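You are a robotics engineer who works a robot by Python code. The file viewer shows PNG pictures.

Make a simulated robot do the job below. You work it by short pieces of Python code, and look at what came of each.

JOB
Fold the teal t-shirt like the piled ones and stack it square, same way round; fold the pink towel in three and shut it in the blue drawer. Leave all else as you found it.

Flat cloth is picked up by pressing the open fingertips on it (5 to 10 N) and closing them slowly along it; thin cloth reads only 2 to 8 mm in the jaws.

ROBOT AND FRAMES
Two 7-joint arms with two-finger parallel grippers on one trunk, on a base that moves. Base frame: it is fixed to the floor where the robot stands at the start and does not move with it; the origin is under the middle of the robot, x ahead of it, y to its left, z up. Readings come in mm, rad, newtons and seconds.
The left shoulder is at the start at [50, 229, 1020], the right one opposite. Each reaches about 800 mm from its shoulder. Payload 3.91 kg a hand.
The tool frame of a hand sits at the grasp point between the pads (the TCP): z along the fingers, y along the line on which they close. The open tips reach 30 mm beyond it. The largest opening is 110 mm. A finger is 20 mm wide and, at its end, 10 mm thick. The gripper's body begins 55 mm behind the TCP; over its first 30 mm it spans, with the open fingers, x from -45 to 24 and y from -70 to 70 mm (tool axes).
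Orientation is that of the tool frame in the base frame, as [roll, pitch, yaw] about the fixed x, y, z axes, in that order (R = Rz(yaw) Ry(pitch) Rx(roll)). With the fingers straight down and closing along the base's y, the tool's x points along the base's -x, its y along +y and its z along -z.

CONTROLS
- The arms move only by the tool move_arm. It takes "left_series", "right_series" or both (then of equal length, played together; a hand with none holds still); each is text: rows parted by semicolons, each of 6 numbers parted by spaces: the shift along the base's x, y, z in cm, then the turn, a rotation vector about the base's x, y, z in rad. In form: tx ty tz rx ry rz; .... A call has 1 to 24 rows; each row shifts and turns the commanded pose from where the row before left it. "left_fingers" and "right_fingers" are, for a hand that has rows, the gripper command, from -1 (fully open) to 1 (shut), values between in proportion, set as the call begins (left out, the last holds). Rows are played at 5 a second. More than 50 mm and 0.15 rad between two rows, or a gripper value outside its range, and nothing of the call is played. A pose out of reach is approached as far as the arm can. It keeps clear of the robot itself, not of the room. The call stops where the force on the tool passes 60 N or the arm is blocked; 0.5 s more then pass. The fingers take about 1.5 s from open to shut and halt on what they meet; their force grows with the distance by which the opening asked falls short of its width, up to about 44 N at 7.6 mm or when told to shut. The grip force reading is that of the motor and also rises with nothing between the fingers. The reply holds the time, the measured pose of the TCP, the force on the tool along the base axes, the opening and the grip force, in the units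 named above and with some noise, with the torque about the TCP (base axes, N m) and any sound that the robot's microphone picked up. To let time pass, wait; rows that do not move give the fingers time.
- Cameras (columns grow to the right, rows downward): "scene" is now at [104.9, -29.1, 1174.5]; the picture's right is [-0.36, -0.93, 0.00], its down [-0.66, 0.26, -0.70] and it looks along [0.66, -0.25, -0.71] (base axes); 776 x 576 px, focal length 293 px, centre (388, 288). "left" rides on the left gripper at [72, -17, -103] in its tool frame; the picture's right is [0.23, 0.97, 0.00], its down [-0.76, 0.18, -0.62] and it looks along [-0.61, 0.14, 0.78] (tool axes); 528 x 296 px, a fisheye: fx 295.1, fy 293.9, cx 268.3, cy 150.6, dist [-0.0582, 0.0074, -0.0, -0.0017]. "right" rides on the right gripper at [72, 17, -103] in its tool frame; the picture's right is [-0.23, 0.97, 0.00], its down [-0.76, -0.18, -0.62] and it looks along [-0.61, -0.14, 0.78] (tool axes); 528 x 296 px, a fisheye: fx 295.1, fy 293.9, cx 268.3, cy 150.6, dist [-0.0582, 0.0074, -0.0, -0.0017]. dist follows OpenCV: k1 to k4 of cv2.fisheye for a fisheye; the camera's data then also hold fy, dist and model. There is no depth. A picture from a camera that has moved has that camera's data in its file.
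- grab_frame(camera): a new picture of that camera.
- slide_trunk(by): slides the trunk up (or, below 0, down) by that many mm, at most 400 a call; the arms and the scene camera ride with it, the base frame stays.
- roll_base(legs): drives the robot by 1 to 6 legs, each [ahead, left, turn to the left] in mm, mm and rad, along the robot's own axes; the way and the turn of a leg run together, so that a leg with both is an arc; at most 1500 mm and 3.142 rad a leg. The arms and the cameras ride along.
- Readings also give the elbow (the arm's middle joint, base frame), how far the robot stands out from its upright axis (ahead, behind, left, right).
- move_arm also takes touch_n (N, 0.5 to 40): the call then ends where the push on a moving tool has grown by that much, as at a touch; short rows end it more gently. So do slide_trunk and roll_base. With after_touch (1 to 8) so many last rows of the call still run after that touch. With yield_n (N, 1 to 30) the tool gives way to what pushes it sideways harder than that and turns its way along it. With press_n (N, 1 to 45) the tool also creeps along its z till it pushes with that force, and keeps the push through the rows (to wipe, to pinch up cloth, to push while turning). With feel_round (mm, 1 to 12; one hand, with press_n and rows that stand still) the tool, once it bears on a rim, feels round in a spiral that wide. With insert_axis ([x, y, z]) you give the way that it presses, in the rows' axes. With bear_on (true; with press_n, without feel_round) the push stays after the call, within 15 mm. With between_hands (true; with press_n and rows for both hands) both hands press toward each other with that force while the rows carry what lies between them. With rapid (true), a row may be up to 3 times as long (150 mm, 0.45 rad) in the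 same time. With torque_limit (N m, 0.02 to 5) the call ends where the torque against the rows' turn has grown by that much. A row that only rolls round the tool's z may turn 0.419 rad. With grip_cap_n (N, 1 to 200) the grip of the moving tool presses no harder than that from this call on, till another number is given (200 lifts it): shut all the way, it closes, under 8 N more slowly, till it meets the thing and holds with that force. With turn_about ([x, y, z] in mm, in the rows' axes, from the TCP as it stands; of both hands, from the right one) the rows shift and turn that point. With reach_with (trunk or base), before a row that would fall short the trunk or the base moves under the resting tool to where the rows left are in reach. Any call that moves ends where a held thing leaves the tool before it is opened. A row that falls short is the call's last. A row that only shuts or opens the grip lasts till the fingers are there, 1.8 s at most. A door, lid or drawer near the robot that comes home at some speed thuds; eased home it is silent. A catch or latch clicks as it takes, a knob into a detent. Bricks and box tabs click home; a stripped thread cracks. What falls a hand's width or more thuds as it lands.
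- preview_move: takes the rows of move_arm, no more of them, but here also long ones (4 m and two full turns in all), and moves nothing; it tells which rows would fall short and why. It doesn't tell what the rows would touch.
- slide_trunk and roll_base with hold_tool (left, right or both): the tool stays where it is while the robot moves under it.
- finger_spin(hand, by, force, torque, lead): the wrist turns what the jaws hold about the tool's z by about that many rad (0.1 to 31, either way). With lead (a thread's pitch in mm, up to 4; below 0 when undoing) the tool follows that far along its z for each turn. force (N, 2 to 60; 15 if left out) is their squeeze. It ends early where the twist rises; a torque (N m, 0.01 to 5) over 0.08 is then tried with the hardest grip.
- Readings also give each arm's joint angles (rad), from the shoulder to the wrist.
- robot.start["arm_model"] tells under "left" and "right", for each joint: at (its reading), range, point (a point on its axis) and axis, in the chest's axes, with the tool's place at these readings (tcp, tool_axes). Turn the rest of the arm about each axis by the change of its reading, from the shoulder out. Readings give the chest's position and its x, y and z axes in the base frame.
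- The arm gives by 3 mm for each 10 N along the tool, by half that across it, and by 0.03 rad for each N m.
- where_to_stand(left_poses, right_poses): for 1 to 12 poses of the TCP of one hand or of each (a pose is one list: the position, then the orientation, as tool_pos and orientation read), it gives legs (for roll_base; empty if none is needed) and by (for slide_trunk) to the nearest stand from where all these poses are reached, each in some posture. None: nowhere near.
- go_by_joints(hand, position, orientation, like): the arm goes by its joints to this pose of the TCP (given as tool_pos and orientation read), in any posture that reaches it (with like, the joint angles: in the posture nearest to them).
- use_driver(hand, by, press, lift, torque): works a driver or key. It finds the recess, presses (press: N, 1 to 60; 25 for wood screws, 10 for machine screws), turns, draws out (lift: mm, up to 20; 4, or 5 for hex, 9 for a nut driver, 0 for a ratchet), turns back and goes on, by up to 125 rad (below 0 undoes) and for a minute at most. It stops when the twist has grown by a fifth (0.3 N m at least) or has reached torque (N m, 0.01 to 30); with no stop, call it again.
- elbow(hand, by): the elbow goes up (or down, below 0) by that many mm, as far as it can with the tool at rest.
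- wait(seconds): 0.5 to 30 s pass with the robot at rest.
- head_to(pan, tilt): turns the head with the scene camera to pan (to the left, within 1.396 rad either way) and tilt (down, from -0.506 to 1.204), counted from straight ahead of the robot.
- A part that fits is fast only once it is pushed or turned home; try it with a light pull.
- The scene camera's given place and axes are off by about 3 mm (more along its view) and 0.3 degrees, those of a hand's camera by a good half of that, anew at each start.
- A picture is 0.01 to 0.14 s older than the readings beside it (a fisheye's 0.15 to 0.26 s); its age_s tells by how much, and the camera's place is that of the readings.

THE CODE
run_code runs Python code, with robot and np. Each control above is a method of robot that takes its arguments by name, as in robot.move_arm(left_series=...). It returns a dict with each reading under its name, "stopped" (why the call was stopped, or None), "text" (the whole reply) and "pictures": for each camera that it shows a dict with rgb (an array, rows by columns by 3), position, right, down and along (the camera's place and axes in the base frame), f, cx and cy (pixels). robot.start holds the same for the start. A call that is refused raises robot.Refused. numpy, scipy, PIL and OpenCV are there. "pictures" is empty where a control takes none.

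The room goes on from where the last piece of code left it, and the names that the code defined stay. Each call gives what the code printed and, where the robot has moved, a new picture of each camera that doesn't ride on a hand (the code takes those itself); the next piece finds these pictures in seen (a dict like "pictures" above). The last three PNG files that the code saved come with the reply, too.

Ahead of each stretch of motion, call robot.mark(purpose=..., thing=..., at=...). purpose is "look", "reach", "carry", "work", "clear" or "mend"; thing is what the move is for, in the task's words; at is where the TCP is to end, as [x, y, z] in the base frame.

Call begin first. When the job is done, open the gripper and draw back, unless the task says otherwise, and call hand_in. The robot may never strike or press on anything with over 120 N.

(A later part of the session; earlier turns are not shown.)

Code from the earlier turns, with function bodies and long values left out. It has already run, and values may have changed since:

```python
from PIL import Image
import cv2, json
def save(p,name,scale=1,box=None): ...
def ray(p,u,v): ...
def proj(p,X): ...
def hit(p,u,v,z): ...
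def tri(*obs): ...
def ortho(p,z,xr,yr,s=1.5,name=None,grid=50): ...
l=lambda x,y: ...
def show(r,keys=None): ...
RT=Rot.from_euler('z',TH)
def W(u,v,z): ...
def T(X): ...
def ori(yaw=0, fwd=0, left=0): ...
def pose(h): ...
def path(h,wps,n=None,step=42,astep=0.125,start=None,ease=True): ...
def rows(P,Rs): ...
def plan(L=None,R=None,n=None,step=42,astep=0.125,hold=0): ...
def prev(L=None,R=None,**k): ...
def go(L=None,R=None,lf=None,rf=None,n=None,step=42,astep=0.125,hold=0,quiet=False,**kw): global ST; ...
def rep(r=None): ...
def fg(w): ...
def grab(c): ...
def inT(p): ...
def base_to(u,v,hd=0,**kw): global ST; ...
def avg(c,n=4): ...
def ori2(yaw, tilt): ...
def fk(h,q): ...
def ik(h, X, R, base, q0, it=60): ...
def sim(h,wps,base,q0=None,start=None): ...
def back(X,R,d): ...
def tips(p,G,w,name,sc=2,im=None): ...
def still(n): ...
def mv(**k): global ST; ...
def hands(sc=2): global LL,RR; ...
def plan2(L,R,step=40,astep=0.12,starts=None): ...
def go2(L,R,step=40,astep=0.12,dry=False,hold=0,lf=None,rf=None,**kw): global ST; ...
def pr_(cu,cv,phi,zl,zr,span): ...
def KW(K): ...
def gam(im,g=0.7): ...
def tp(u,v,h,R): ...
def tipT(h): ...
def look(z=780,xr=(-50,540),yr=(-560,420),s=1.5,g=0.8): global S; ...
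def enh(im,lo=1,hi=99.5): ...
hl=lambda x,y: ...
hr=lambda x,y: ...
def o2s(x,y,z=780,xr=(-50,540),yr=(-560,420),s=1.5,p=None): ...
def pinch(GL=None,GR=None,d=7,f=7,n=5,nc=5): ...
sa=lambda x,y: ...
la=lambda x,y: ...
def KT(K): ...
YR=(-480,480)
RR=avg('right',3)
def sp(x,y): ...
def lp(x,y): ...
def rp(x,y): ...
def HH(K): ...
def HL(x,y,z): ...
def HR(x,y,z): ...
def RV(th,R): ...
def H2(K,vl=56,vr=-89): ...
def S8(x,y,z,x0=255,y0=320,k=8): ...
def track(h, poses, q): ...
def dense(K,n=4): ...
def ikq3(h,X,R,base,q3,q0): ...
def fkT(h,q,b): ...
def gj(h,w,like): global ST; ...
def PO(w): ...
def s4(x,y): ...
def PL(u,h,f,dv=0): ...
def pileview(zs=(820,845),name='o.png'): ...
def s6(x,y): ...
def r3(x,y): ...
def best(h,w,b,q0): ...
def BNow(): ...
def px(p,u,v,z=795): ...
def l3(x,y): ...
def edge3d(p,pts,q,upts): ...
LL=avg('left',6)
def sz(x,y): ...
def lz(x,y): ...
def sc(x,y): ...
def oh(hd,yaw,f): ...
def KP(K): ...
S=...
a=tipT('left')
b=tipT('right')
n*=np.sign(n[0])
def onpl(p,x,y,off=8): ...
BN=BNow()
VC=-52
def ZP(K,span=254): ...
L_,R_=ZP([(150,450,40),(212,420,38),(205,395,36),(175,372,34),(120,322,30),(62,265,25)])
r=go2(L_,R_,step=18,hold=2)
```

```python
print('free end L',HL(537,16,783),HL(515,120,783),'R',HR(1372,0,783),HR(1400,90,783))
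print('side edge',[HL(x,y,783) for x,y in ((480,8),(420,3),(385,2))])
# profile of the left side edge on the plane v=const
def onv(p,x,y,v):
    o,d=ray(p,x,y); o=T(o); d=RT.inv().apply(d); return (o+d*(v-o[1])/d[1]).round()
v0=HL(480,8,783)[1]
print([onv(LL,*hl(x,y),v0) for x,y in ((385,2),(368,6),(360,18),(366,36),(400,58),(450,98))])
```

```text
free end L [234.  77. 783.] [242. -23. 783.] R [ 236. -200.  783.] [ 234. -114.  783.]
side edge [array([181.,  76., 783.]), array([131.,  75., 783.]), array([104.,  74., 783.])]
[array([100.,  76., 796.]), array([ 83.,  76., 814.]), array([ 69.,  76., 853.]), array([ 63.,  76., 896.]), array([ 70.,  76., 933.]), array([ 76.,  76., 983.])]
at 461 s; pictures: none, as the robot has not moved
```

```python
L_,R_=ZP([(100,236,24),(150,195,22),(195,158,18)])
r=go2(L_,R_,step=14,hold=2)
if r:
    hands(); look(790,(-30,540),YR)
```

```text
rows 15 span 254.0 255.0
t 464.3 stopped: None
  left T [186.7  75.5 964.4] F [-0.2, -0.2, 0.7] w 5.0 g 7.1 elb [ -54.  314. 1172.] q [ 1.45  0.52 -1.59  1.5   1.2  -1.32 -0.54]
  right T [ 185.4 -178.7  963.5] F [0.3, 0.4, -0.3] w 4.6 g 7.6 elb [ -51. -418. 1181.] q [ 1.48  0.53 -1.64  1.52  1.22 -1.29 -0.52]
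at 464 s; pictures: scene, h.png, o.png
```

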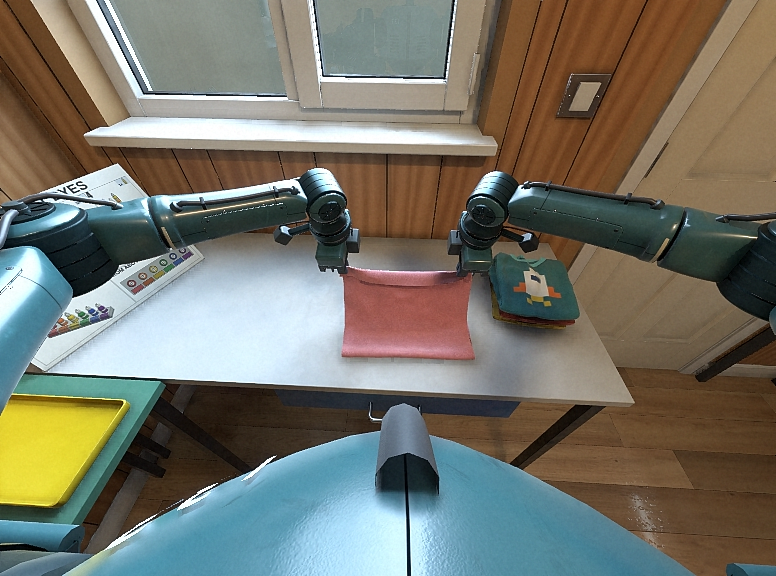

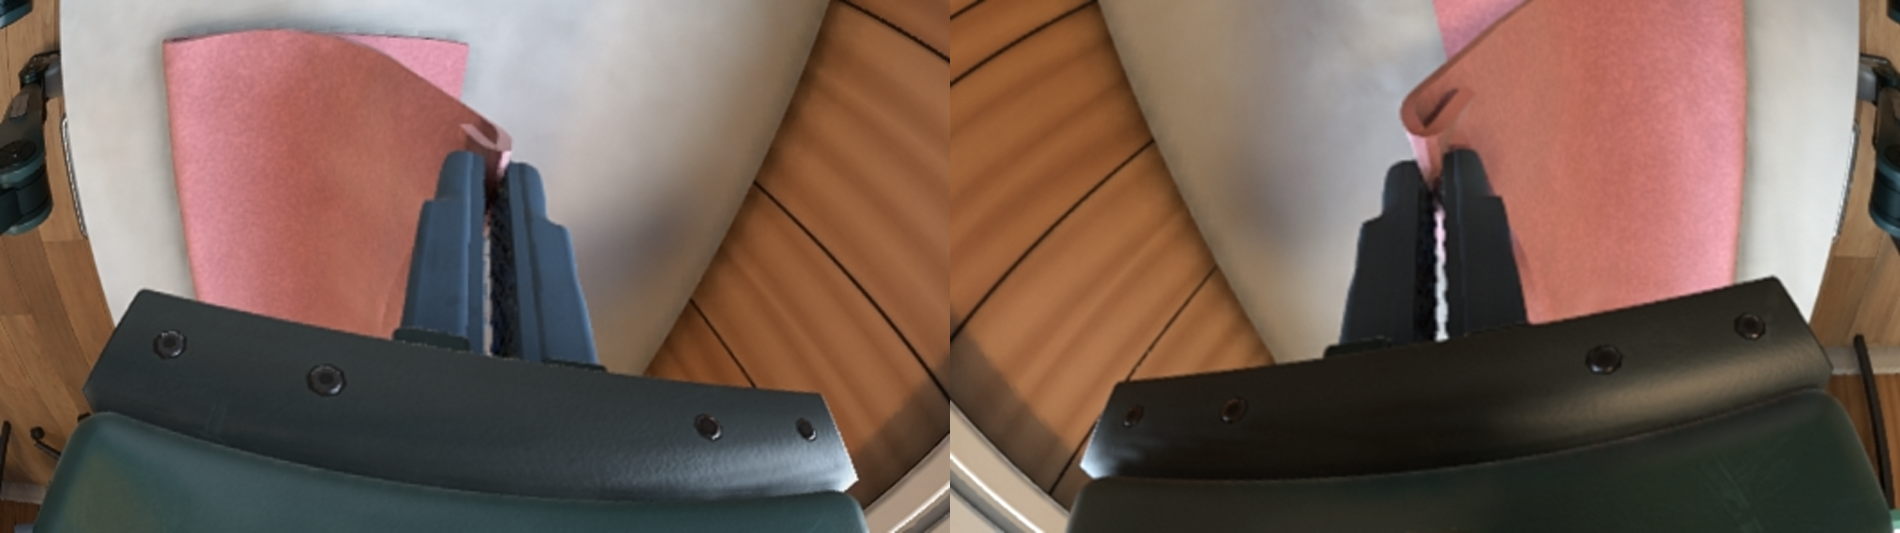

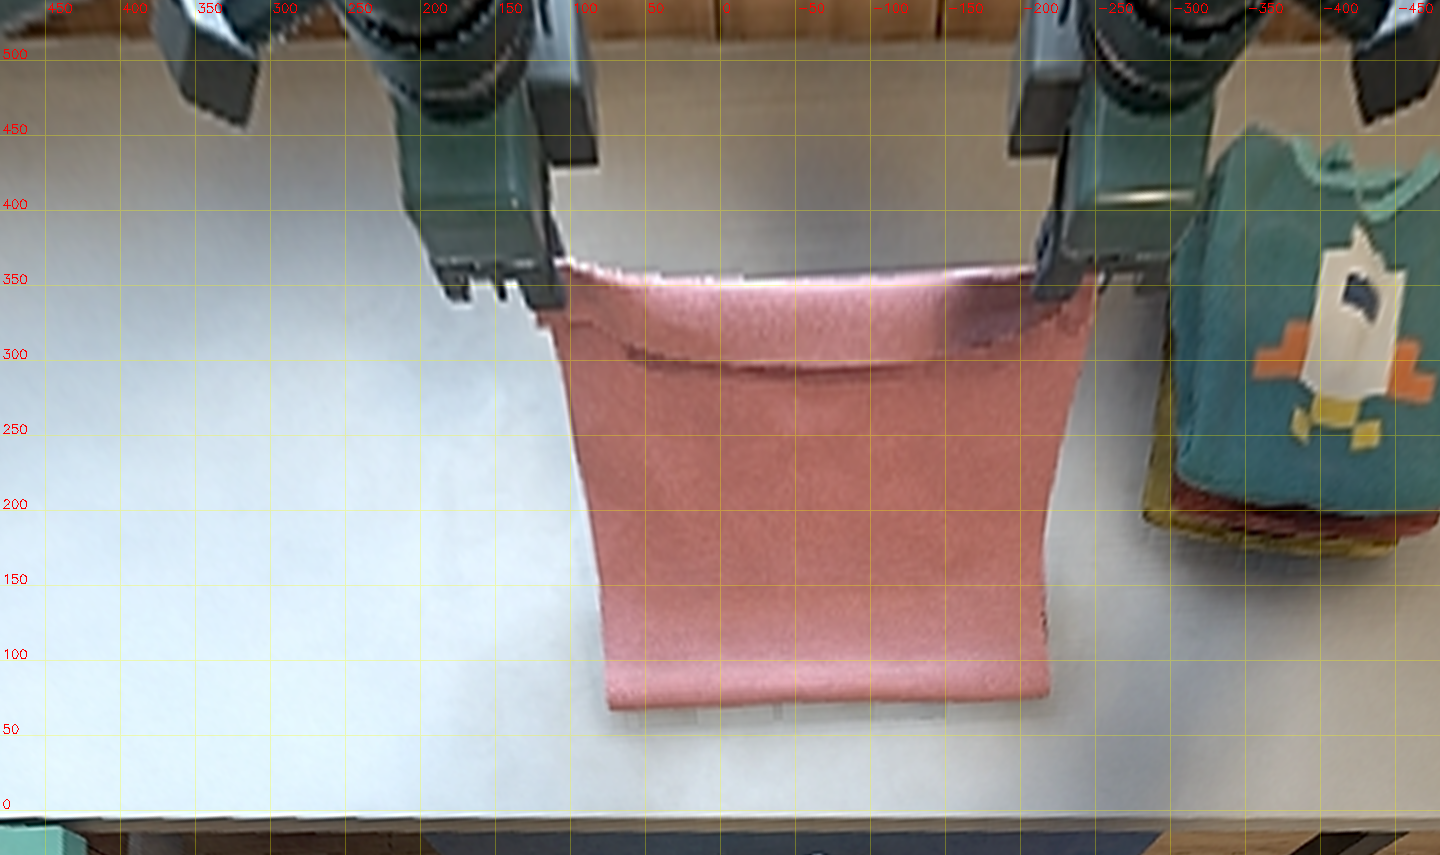

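```python
print('free end L',HL(468,44,783),'R',HR(1436,5,783),HR(1445,58,783),'fold L',HL(163,42,788),HL(195,290,788),'fold R',HR(1745,20,788),HR(1737,270,788))
v0=HL(468,44,783)[1]
print([onv(LL,*hl(x,y),v0) for x,y in ((165,41),(200,35),(250,30),(300,30),(350,40),(400,65),(450,97),(500,128))])
```

```text
free end L [236.  77. 783.] R [ 237. -206.  783.] [ 239. -174.  783.] fold L [ 69.  74. 788.] [ 78. -97. 788.] fold R [  74. -191.  788.] [ 69. -29. 788.]
[array([ 73.,  77., 799.]), array([ 91.,  77., 791.]), array([117.,  77., 783.]), array([144.,  77., 782.]), array([169.,  77., 799.]), array([189.,  77., 836.]), array([202.,  77., 872.]), array([214.,  77., 898.])]
at 464 s; pictures: none, as the robot has not moved
```

```python
L_,R_=ZP([(178,195,20),(165,226,20)])
r=go2(L_,R_,step=12,hold=2)
if r:
    hands(); look(790,(-30,540),YR)
```

```text
rows 9 span 254.0 254.0
t 466.3 stopped: None
  left T [ 154.8   74.6 1032.3] F [-0.3, -0.1, 0.6] w 5.0 g 6.9 elb [ -63.  334. 1200.] q [ 1.54  0.59 -1.52  1.7   1.25 -1.45 -0.46]
  right T [ 155.6 -178.8 1032.6] F [0.4, 0.5, -0.4] w 4.6 g 8.2 elb [ -61. -438. 1209.] q [ 1.58  0.6  -1.57  1.7   1.28 -1.42 -0.44]
at 467 s; pictures: scene, h.png, o.png
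```

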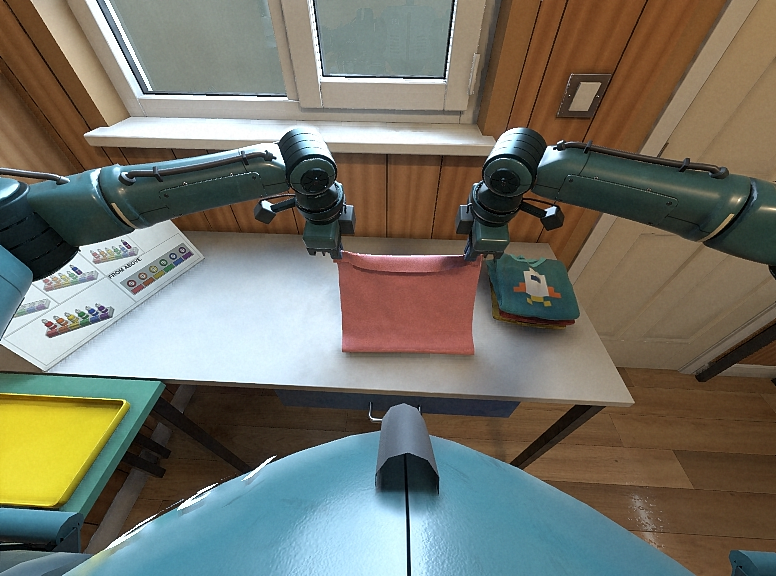

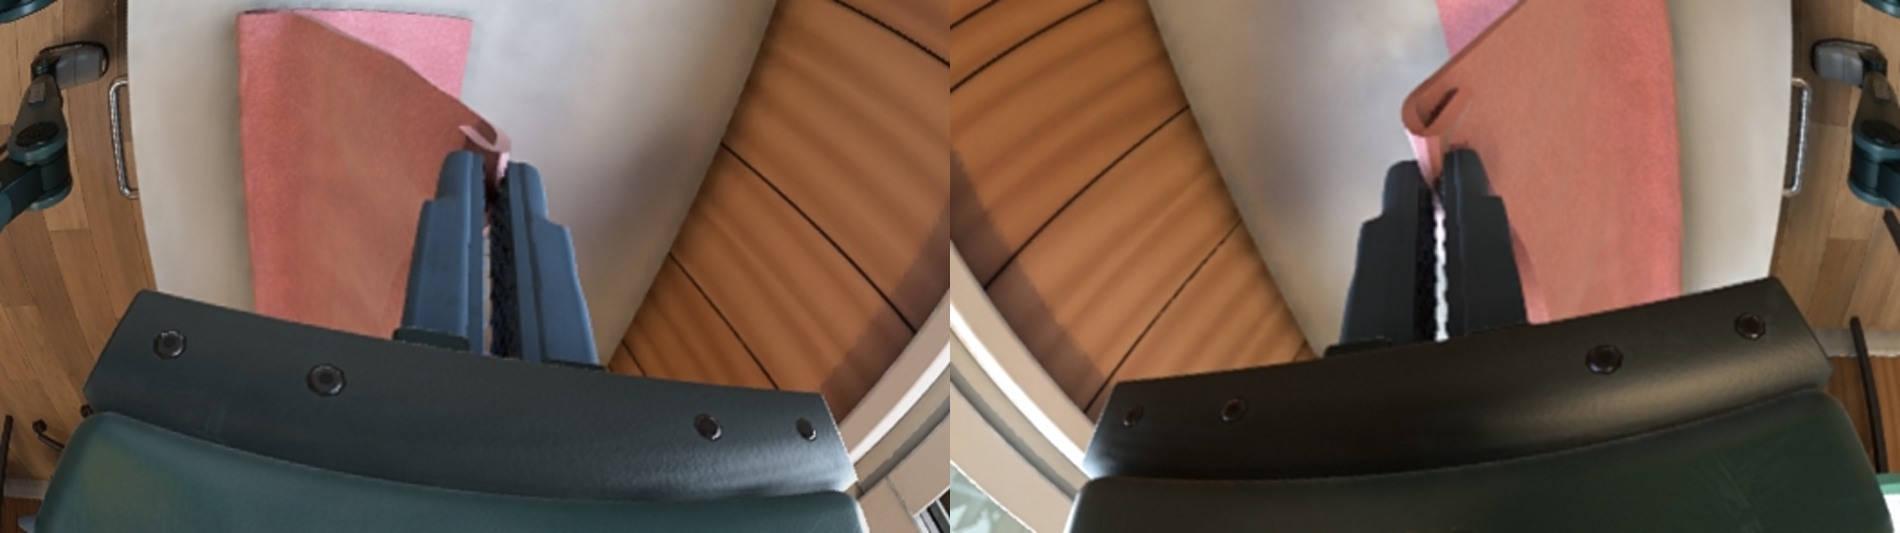

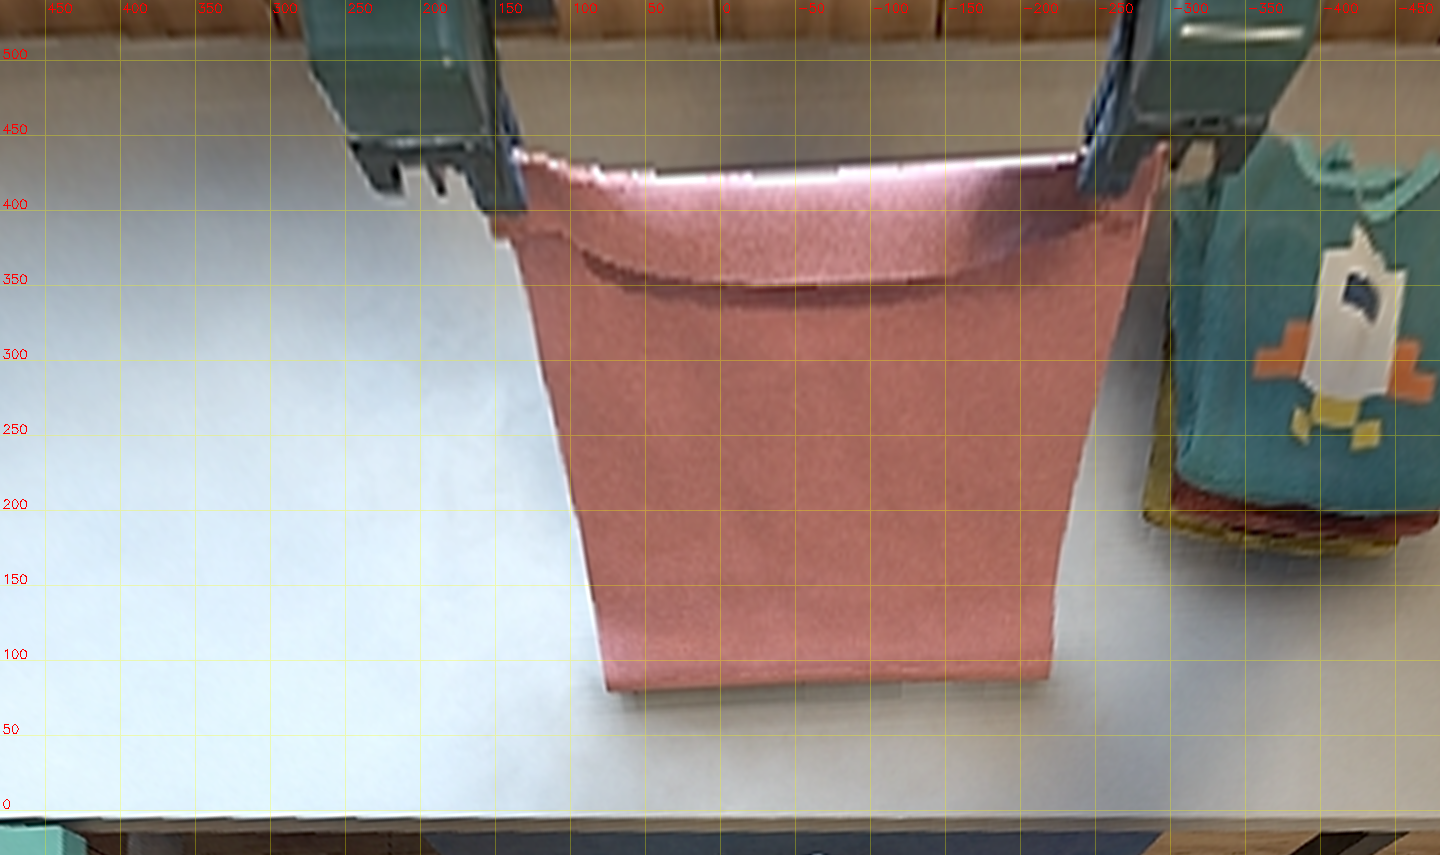

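```python
print('free end L',HL(472,21,783),'R',HR(1438,5,783),HR(1450,55,783),'fold L',HL(238,14,788),HL(255,300,788),'fold R',HR(1668,10,788),HR(1681,270,788))
```

```text
free end L [235.  75. 783.] R [ 237. -192.  783.] [ 238. -154.  783.] fold L [ 78.  72. 788.] [  91. -170.  788.] fold R [  85. -179.  788.] [ 77.  32. 788.]
at 467 s; pictures: none, as the robot has not moved
```

```python
L_,R_=ZP([(168,243,20),(200,203,16),(225,165,10),(238,142,5)])
r=go2(L_,R_,step=12,hold=2)
if r:
    hands(); look(790,(-30,540),YR)
```

```text
rows 14 span 253.0 254.0
t 470.1 stopped: None
  left T [234.9  74.7 950.4] F [-0.2, 0.0, 0.6] w 4.6 g 6.5 elb [ -31.  242. 1162.] q [ 1.42  0.27 -1.51  0.94  1.39 -1.43 -0.91]
  right T [ 234.8 -178.4  950.6] F [-0.1, -0.1, -0.4] w 4.6 g 8.0 elb [ -28. -348. 1167.] q [ 1.44  0.29 -1.55  0.96  1.42 -1.41 -0.89]
at 470 s; pictures: scene, h.png, o.png
```

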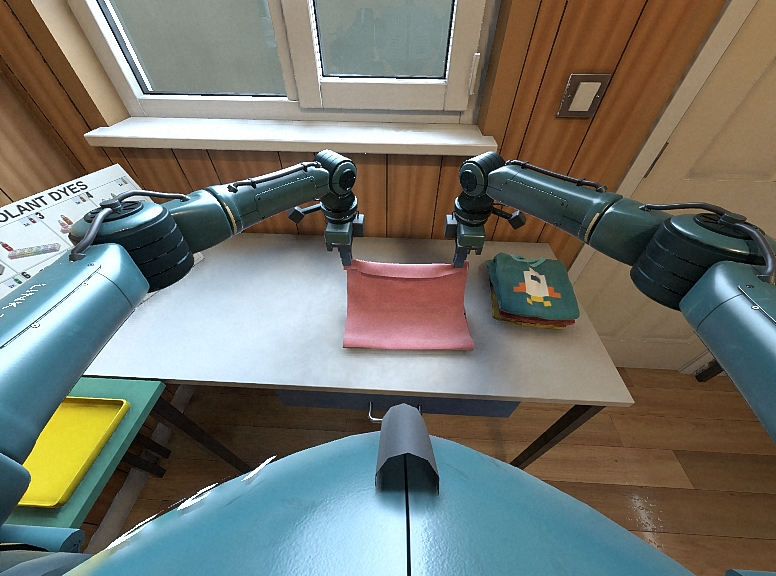

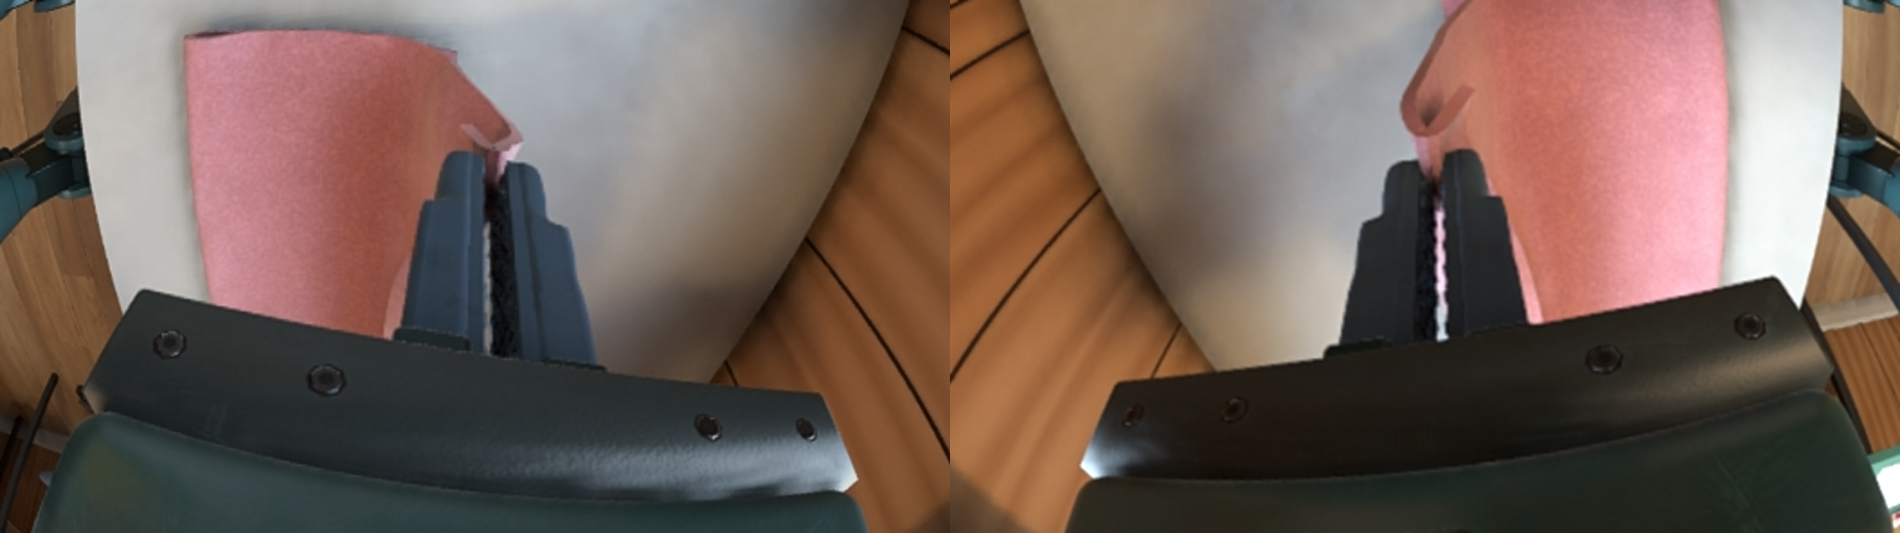

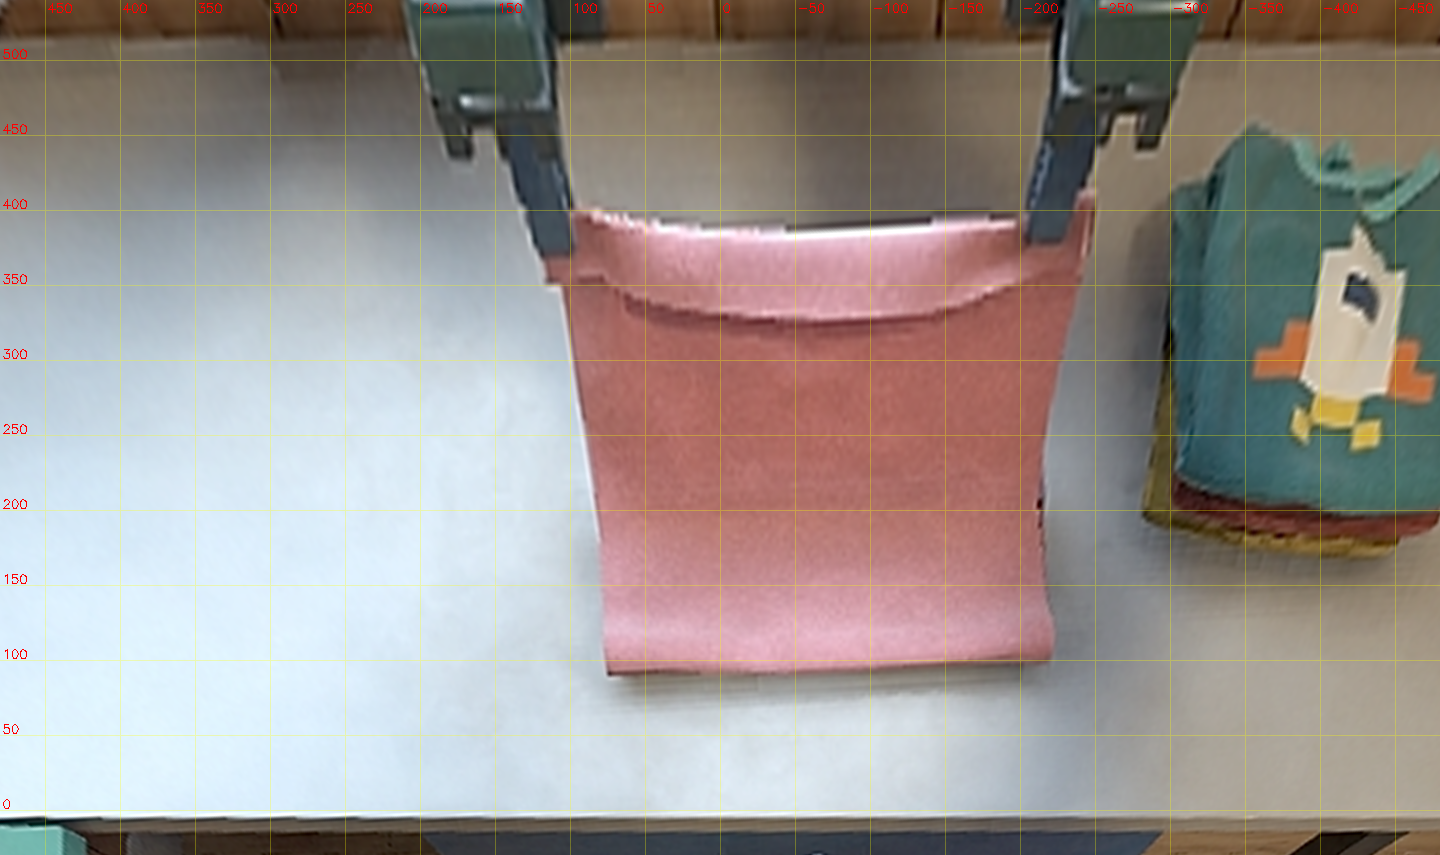

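```python
print('free end',HL(457,51,783))
L_,R_=ZP([(205,116,0),(172,86,-8),(152,62,-14)])
r=go2(L_,R_,step=12,hold=2)
if r:
    hands(); look(795,(-30,540),YR)
```

```text
free end [236.  77. 783.]
rows 12 span 253.0 254.0
t 472.6 stopped: None
  left T [159.4  75.4 868.4] F [-0.2, 0.1, 0.4] w 4.6 g 7.4 elb [ -40.  236. 1115.] q [ 1.26  0.25 -1.51  0.89  1.49 -1.58 -0.94]
  right T [ 159.8 -179.6  869. ] F [-0.6, -1.0, -0.3] w 4.6 g 7.1 elb [ -37. -343. 1120.] q [ 1.28  0.27 -1.54  0.9   1.53 -1.56 -0.94]
at 473 s; pictures: scene, h.png, o.png
```

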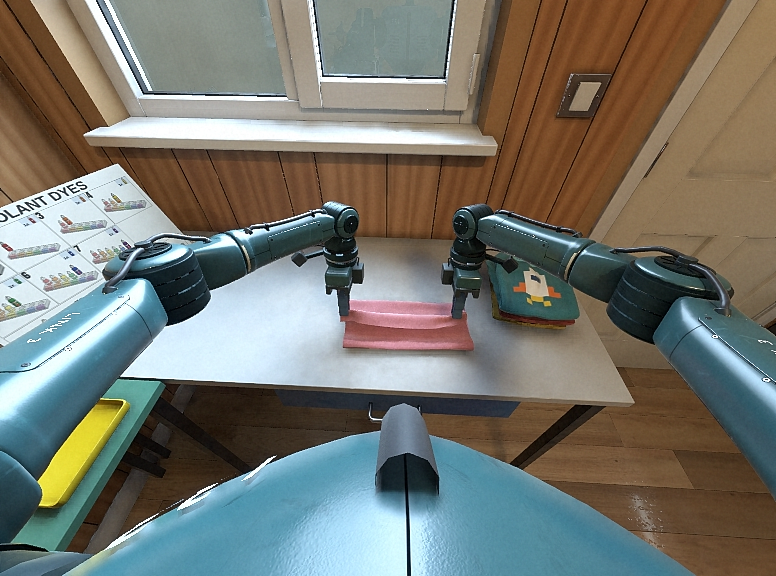

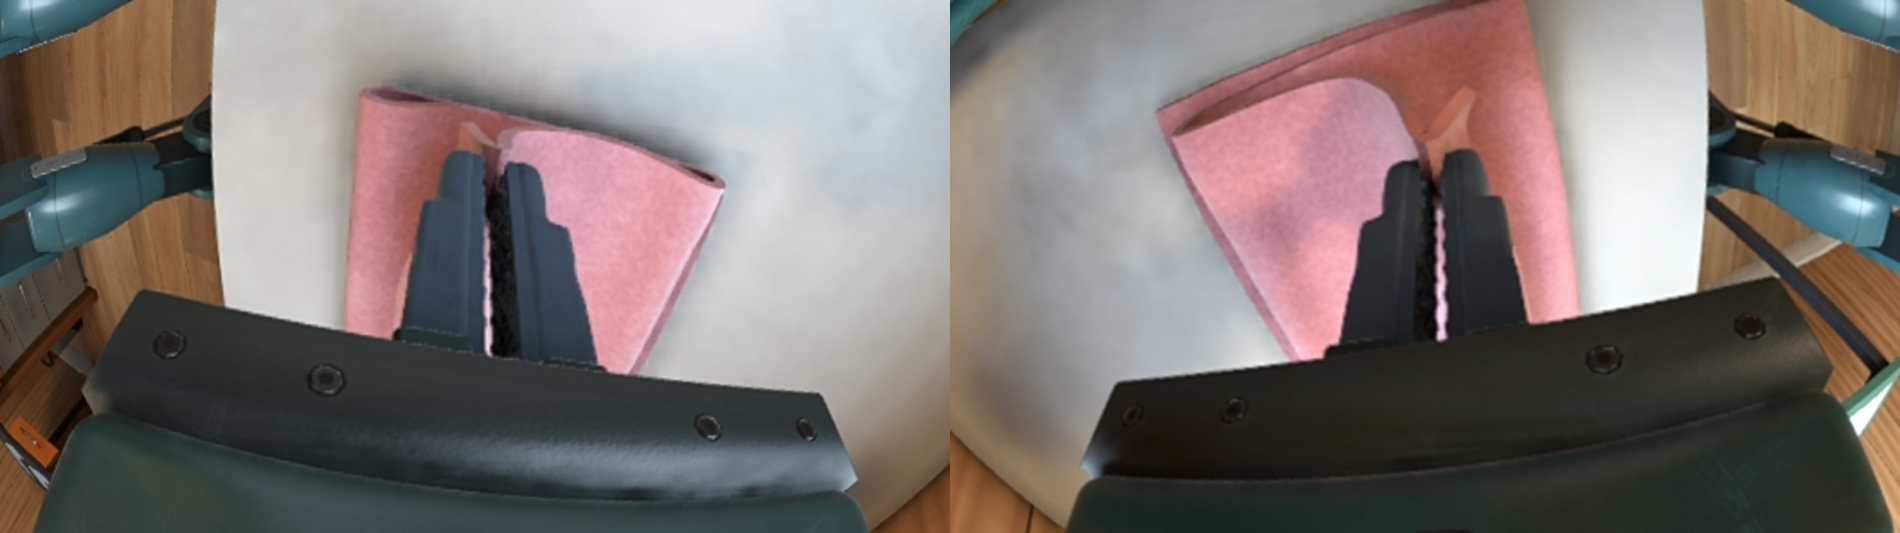

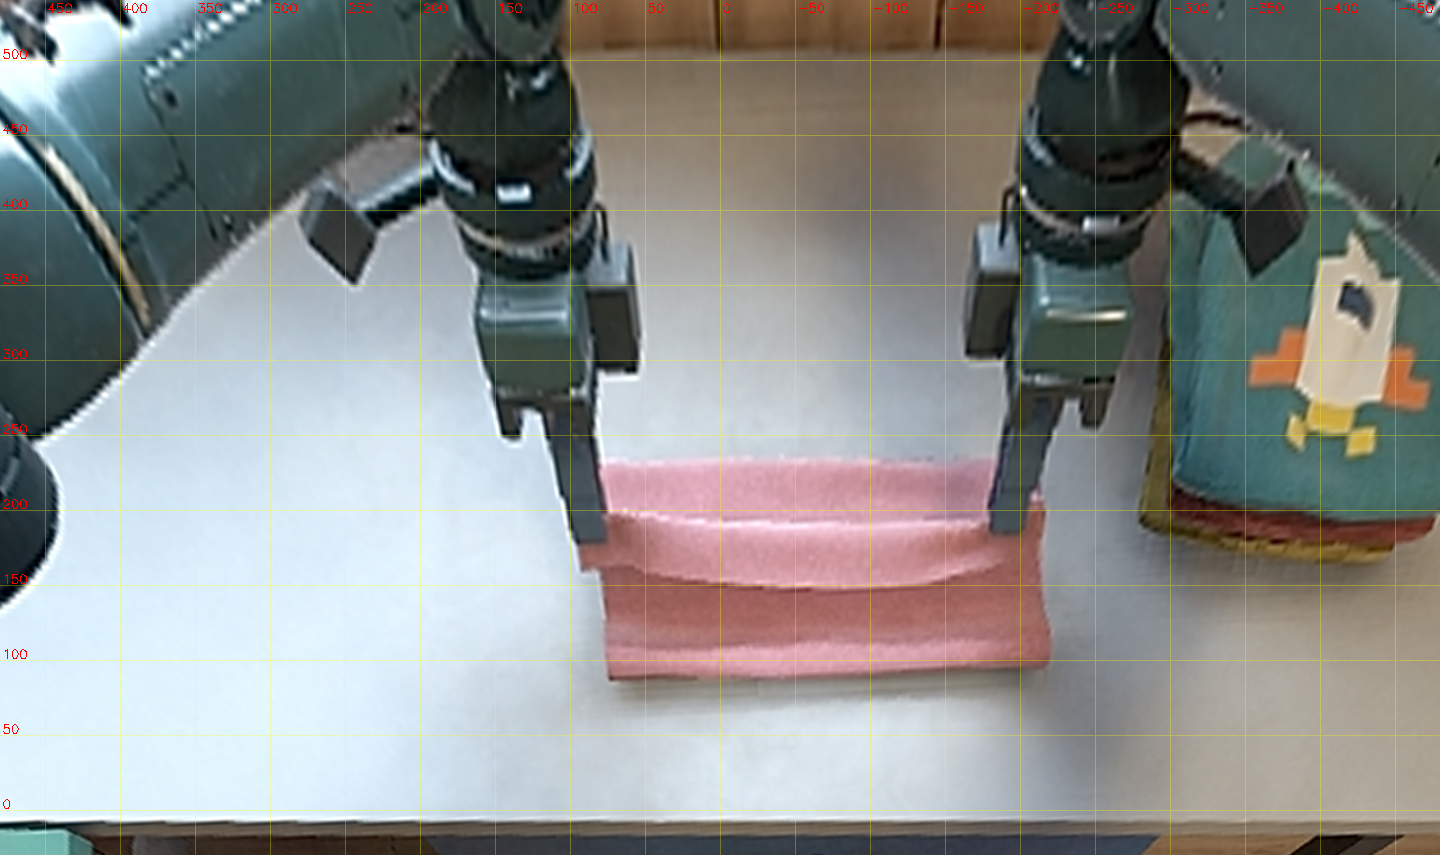

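```python
L_,R_=ZP([(139,45,-17)])
r=go2(L_,R_,step=10,hold=0)
robot.mark(purpose='clear',thing='pink towel',at=list(W(150,-170,880)))
mv(left_series=still(3),right_series=still(3),left_fingers=fg(40),right_fingers=fg(40))
L_,R_=ZP([(143,66,-14),(152,82,-4)])
r=go2(L_,R_,step=14,hold=1)
hands(); look(797,(-30,540),YR)
```

```text
rows 3 span 254.0 255.0
t 473.6 stopped: None
  left T [147.4  74.9 851.9] F [0.0, 0.1, 0.5] w 4.6 g 6.5 elb [ -42.  235. 1101.] q [ 1.24  0.24 -1.5   0.88  1.5  -1.6  -0.94]
  right T [ 147.1 -179.   851.9] F [-0.5, -1.3, -0.3] w 4.6 g 7.7 elb [ -40. -343. 1106.] q [ 1.26  0.27 -1.54  0.91  1.54 -1.57 -0.93]
t 474.9 stopped: None
  left T [147.5  75.  852.1] F [-0.1, 0.2, 0.7] w 39.6 g 0.1 elb [ -42.  235. 1101.] q [ 1.24  0.24 -1.5   0.88  1.5  -1.6  -0.94]
  right T [ 147.1 -179.1  851.9] F [-0.5, -1.3, -0.3] w 40.6 g 0.0 elb [ -40. -343. 1106.] q [ 1.25  0.27 -1.54  0.91  1.54 -1.57 -0.93]
rows 4 span 254.0 254.0
t 476.2 stopped: None
  left T [153.7  74.5 889.8] F [0.0, 0.2, 0.7] w 39.6 g 0.1 elb [ -49.  279. 1118.] q [ 1.28  0.39 -1.48  1.22  1.38 -1.5  -0.75]
  right T [ 153.9 -179.1  889.6] F [-0.4, -0.6, -0.3] w 40.6 g 0.0 elb [ -46. -386. 1125.] q [ 1.31  0.41 -1.53  1.23  1.42 -1.48 -0.74]
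at 476 s; pictures: scene, h.png, o.png
```

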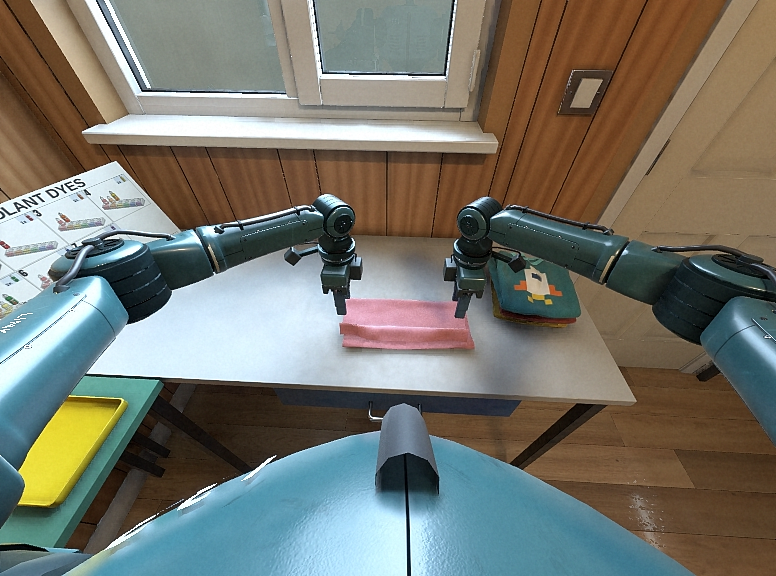

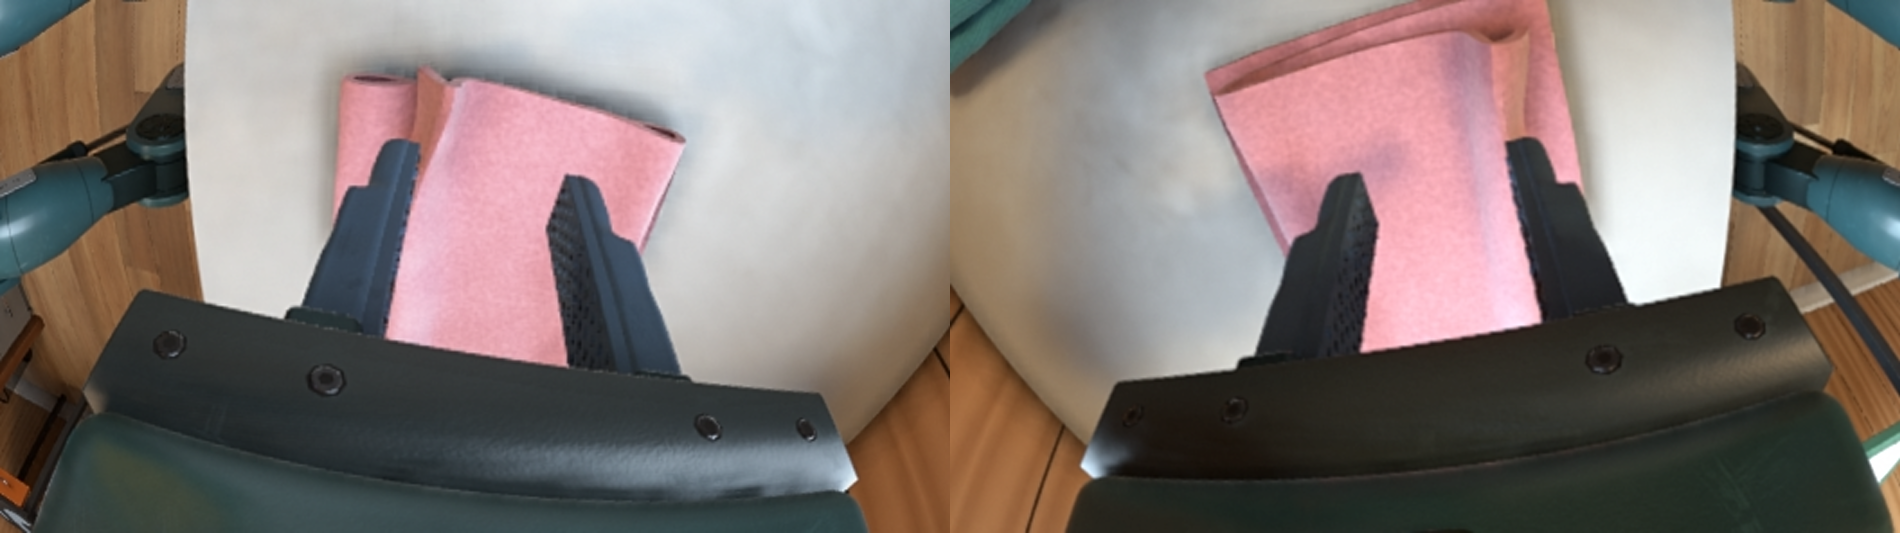

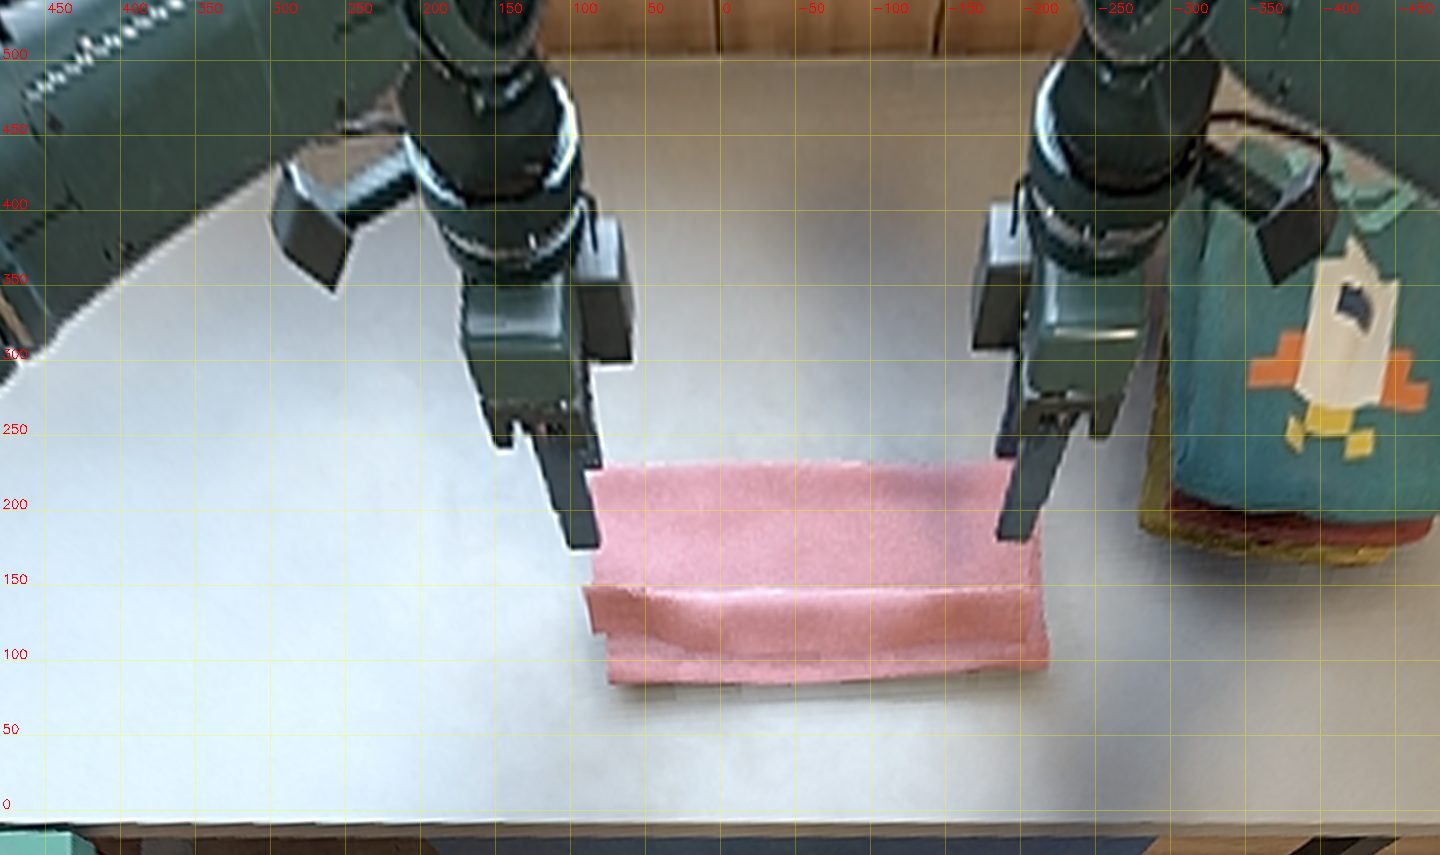

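```python
def po(x,y,z=797):
    u=540-y/1.5; v=480-x/1.5; a=proj(S,np.array([W(u,v,z)]))[0]; return (S,a[0],a[1])
for n,obs in {'ridgeL':[po(584,587),(LL,*hl(421,67))],'ridgeL2':[po(584,587),(LL,*hl(462,82))],'endL':[po(593,632),(LL,*hl(421,67))],'foldL':[po(609,683),(LL,*hl(341,78))],'farL':[po(590,472),(LL,*hl(684,140))],'endR':[po(1032,634),(RR,*hr(1530,30))],'ridgeR':[po(1030,590),(RR,*hr(1495,38))]}.items():
    X,e=tri(*obs); print(n,T(X).round(),e)
a=cv2.resize(LL['rgb'][20:130,170:390],None,fx=4,fy=4,interpolation=cv2.INTER_CUBIC); b=cv2.resize(RR['rgb'][0:110,130:370],None,fx=4,fy=4,interpolation=cv2.INTER_CUBIC)
Image.fromarray(np.hstack([a,b])).save('a.png')
Image.fromarray(cv2.resize(S['rgb'][285:365,325:490],None,fx=9,fy=9,interpolation=cv2.INTER_CUBIC)).save('s.png')
```

```text
ridgeL [126.  89. 822.] [5.6, 5.6]
ridgeL2 [138.  88. 811.] [0.5, 0.5]
endL [120.  85. 795.] [0.2, 0.2]
foldL [ 87.  74. 793.] [0.5, 0.5]
farL [229.  86. 795.] [1.8, 1.8]
endR [ 107. -205.  810.] [1.4, 1.4]
ridgeR [ 124. -204.  822.] [5.7, 5.7]
at 476 s; pictures: a.png, s.png
```

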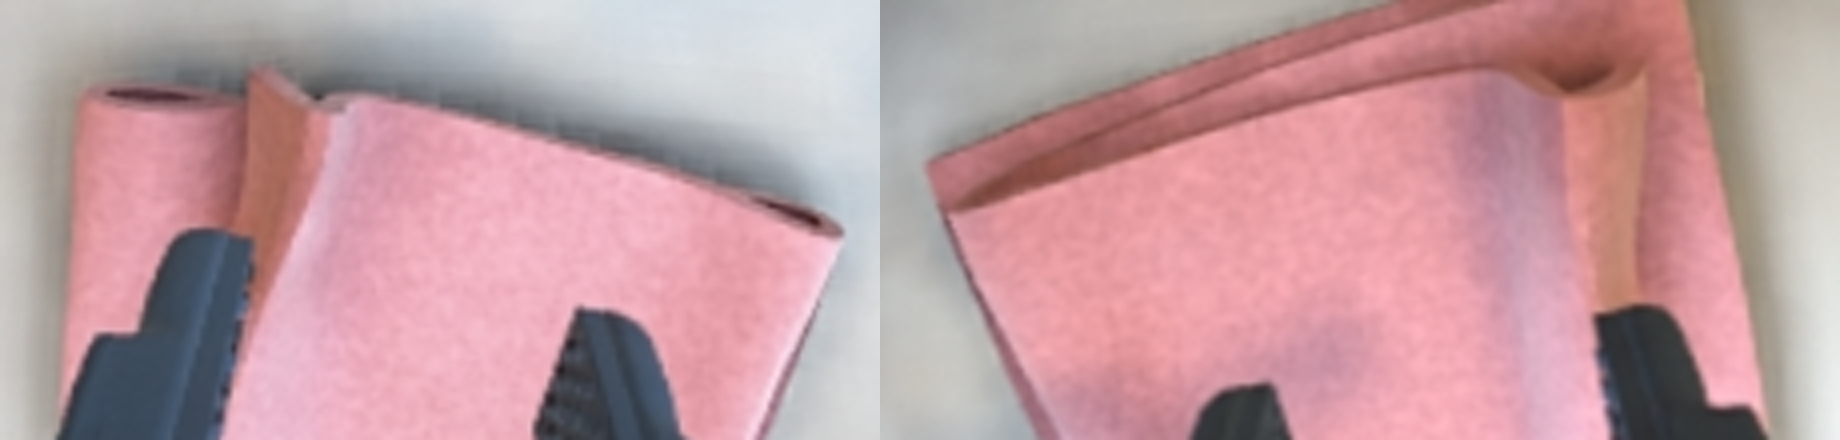

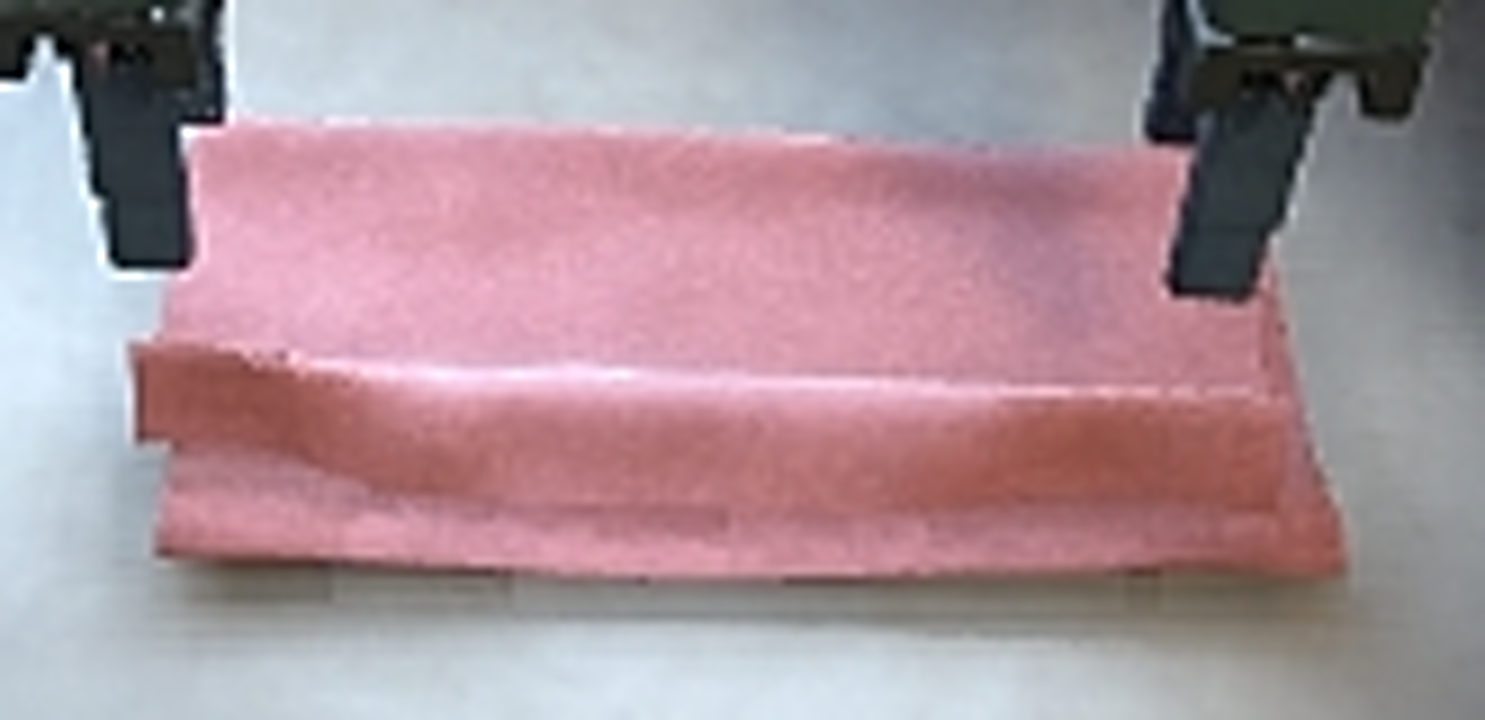

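```python
import inspect
print(tipT('left'),tipT('right'))
```

```text
[151.64697097  74.5282544   81.87019715] [ 151.79617343 -179.12246161   81.67428813]
at 476 s; pictures: none, as the robot has not moved
```

```python
look(790,(-120,320),(-360,240),s=2.0)
hands()
Image.fromarray(gam(S['rgb'],0.8)).resize((1552,1152),Image.BICUBIC).save('s.png')
```

```text
at 476 s; pictures: o.png, h.png, s.png
```

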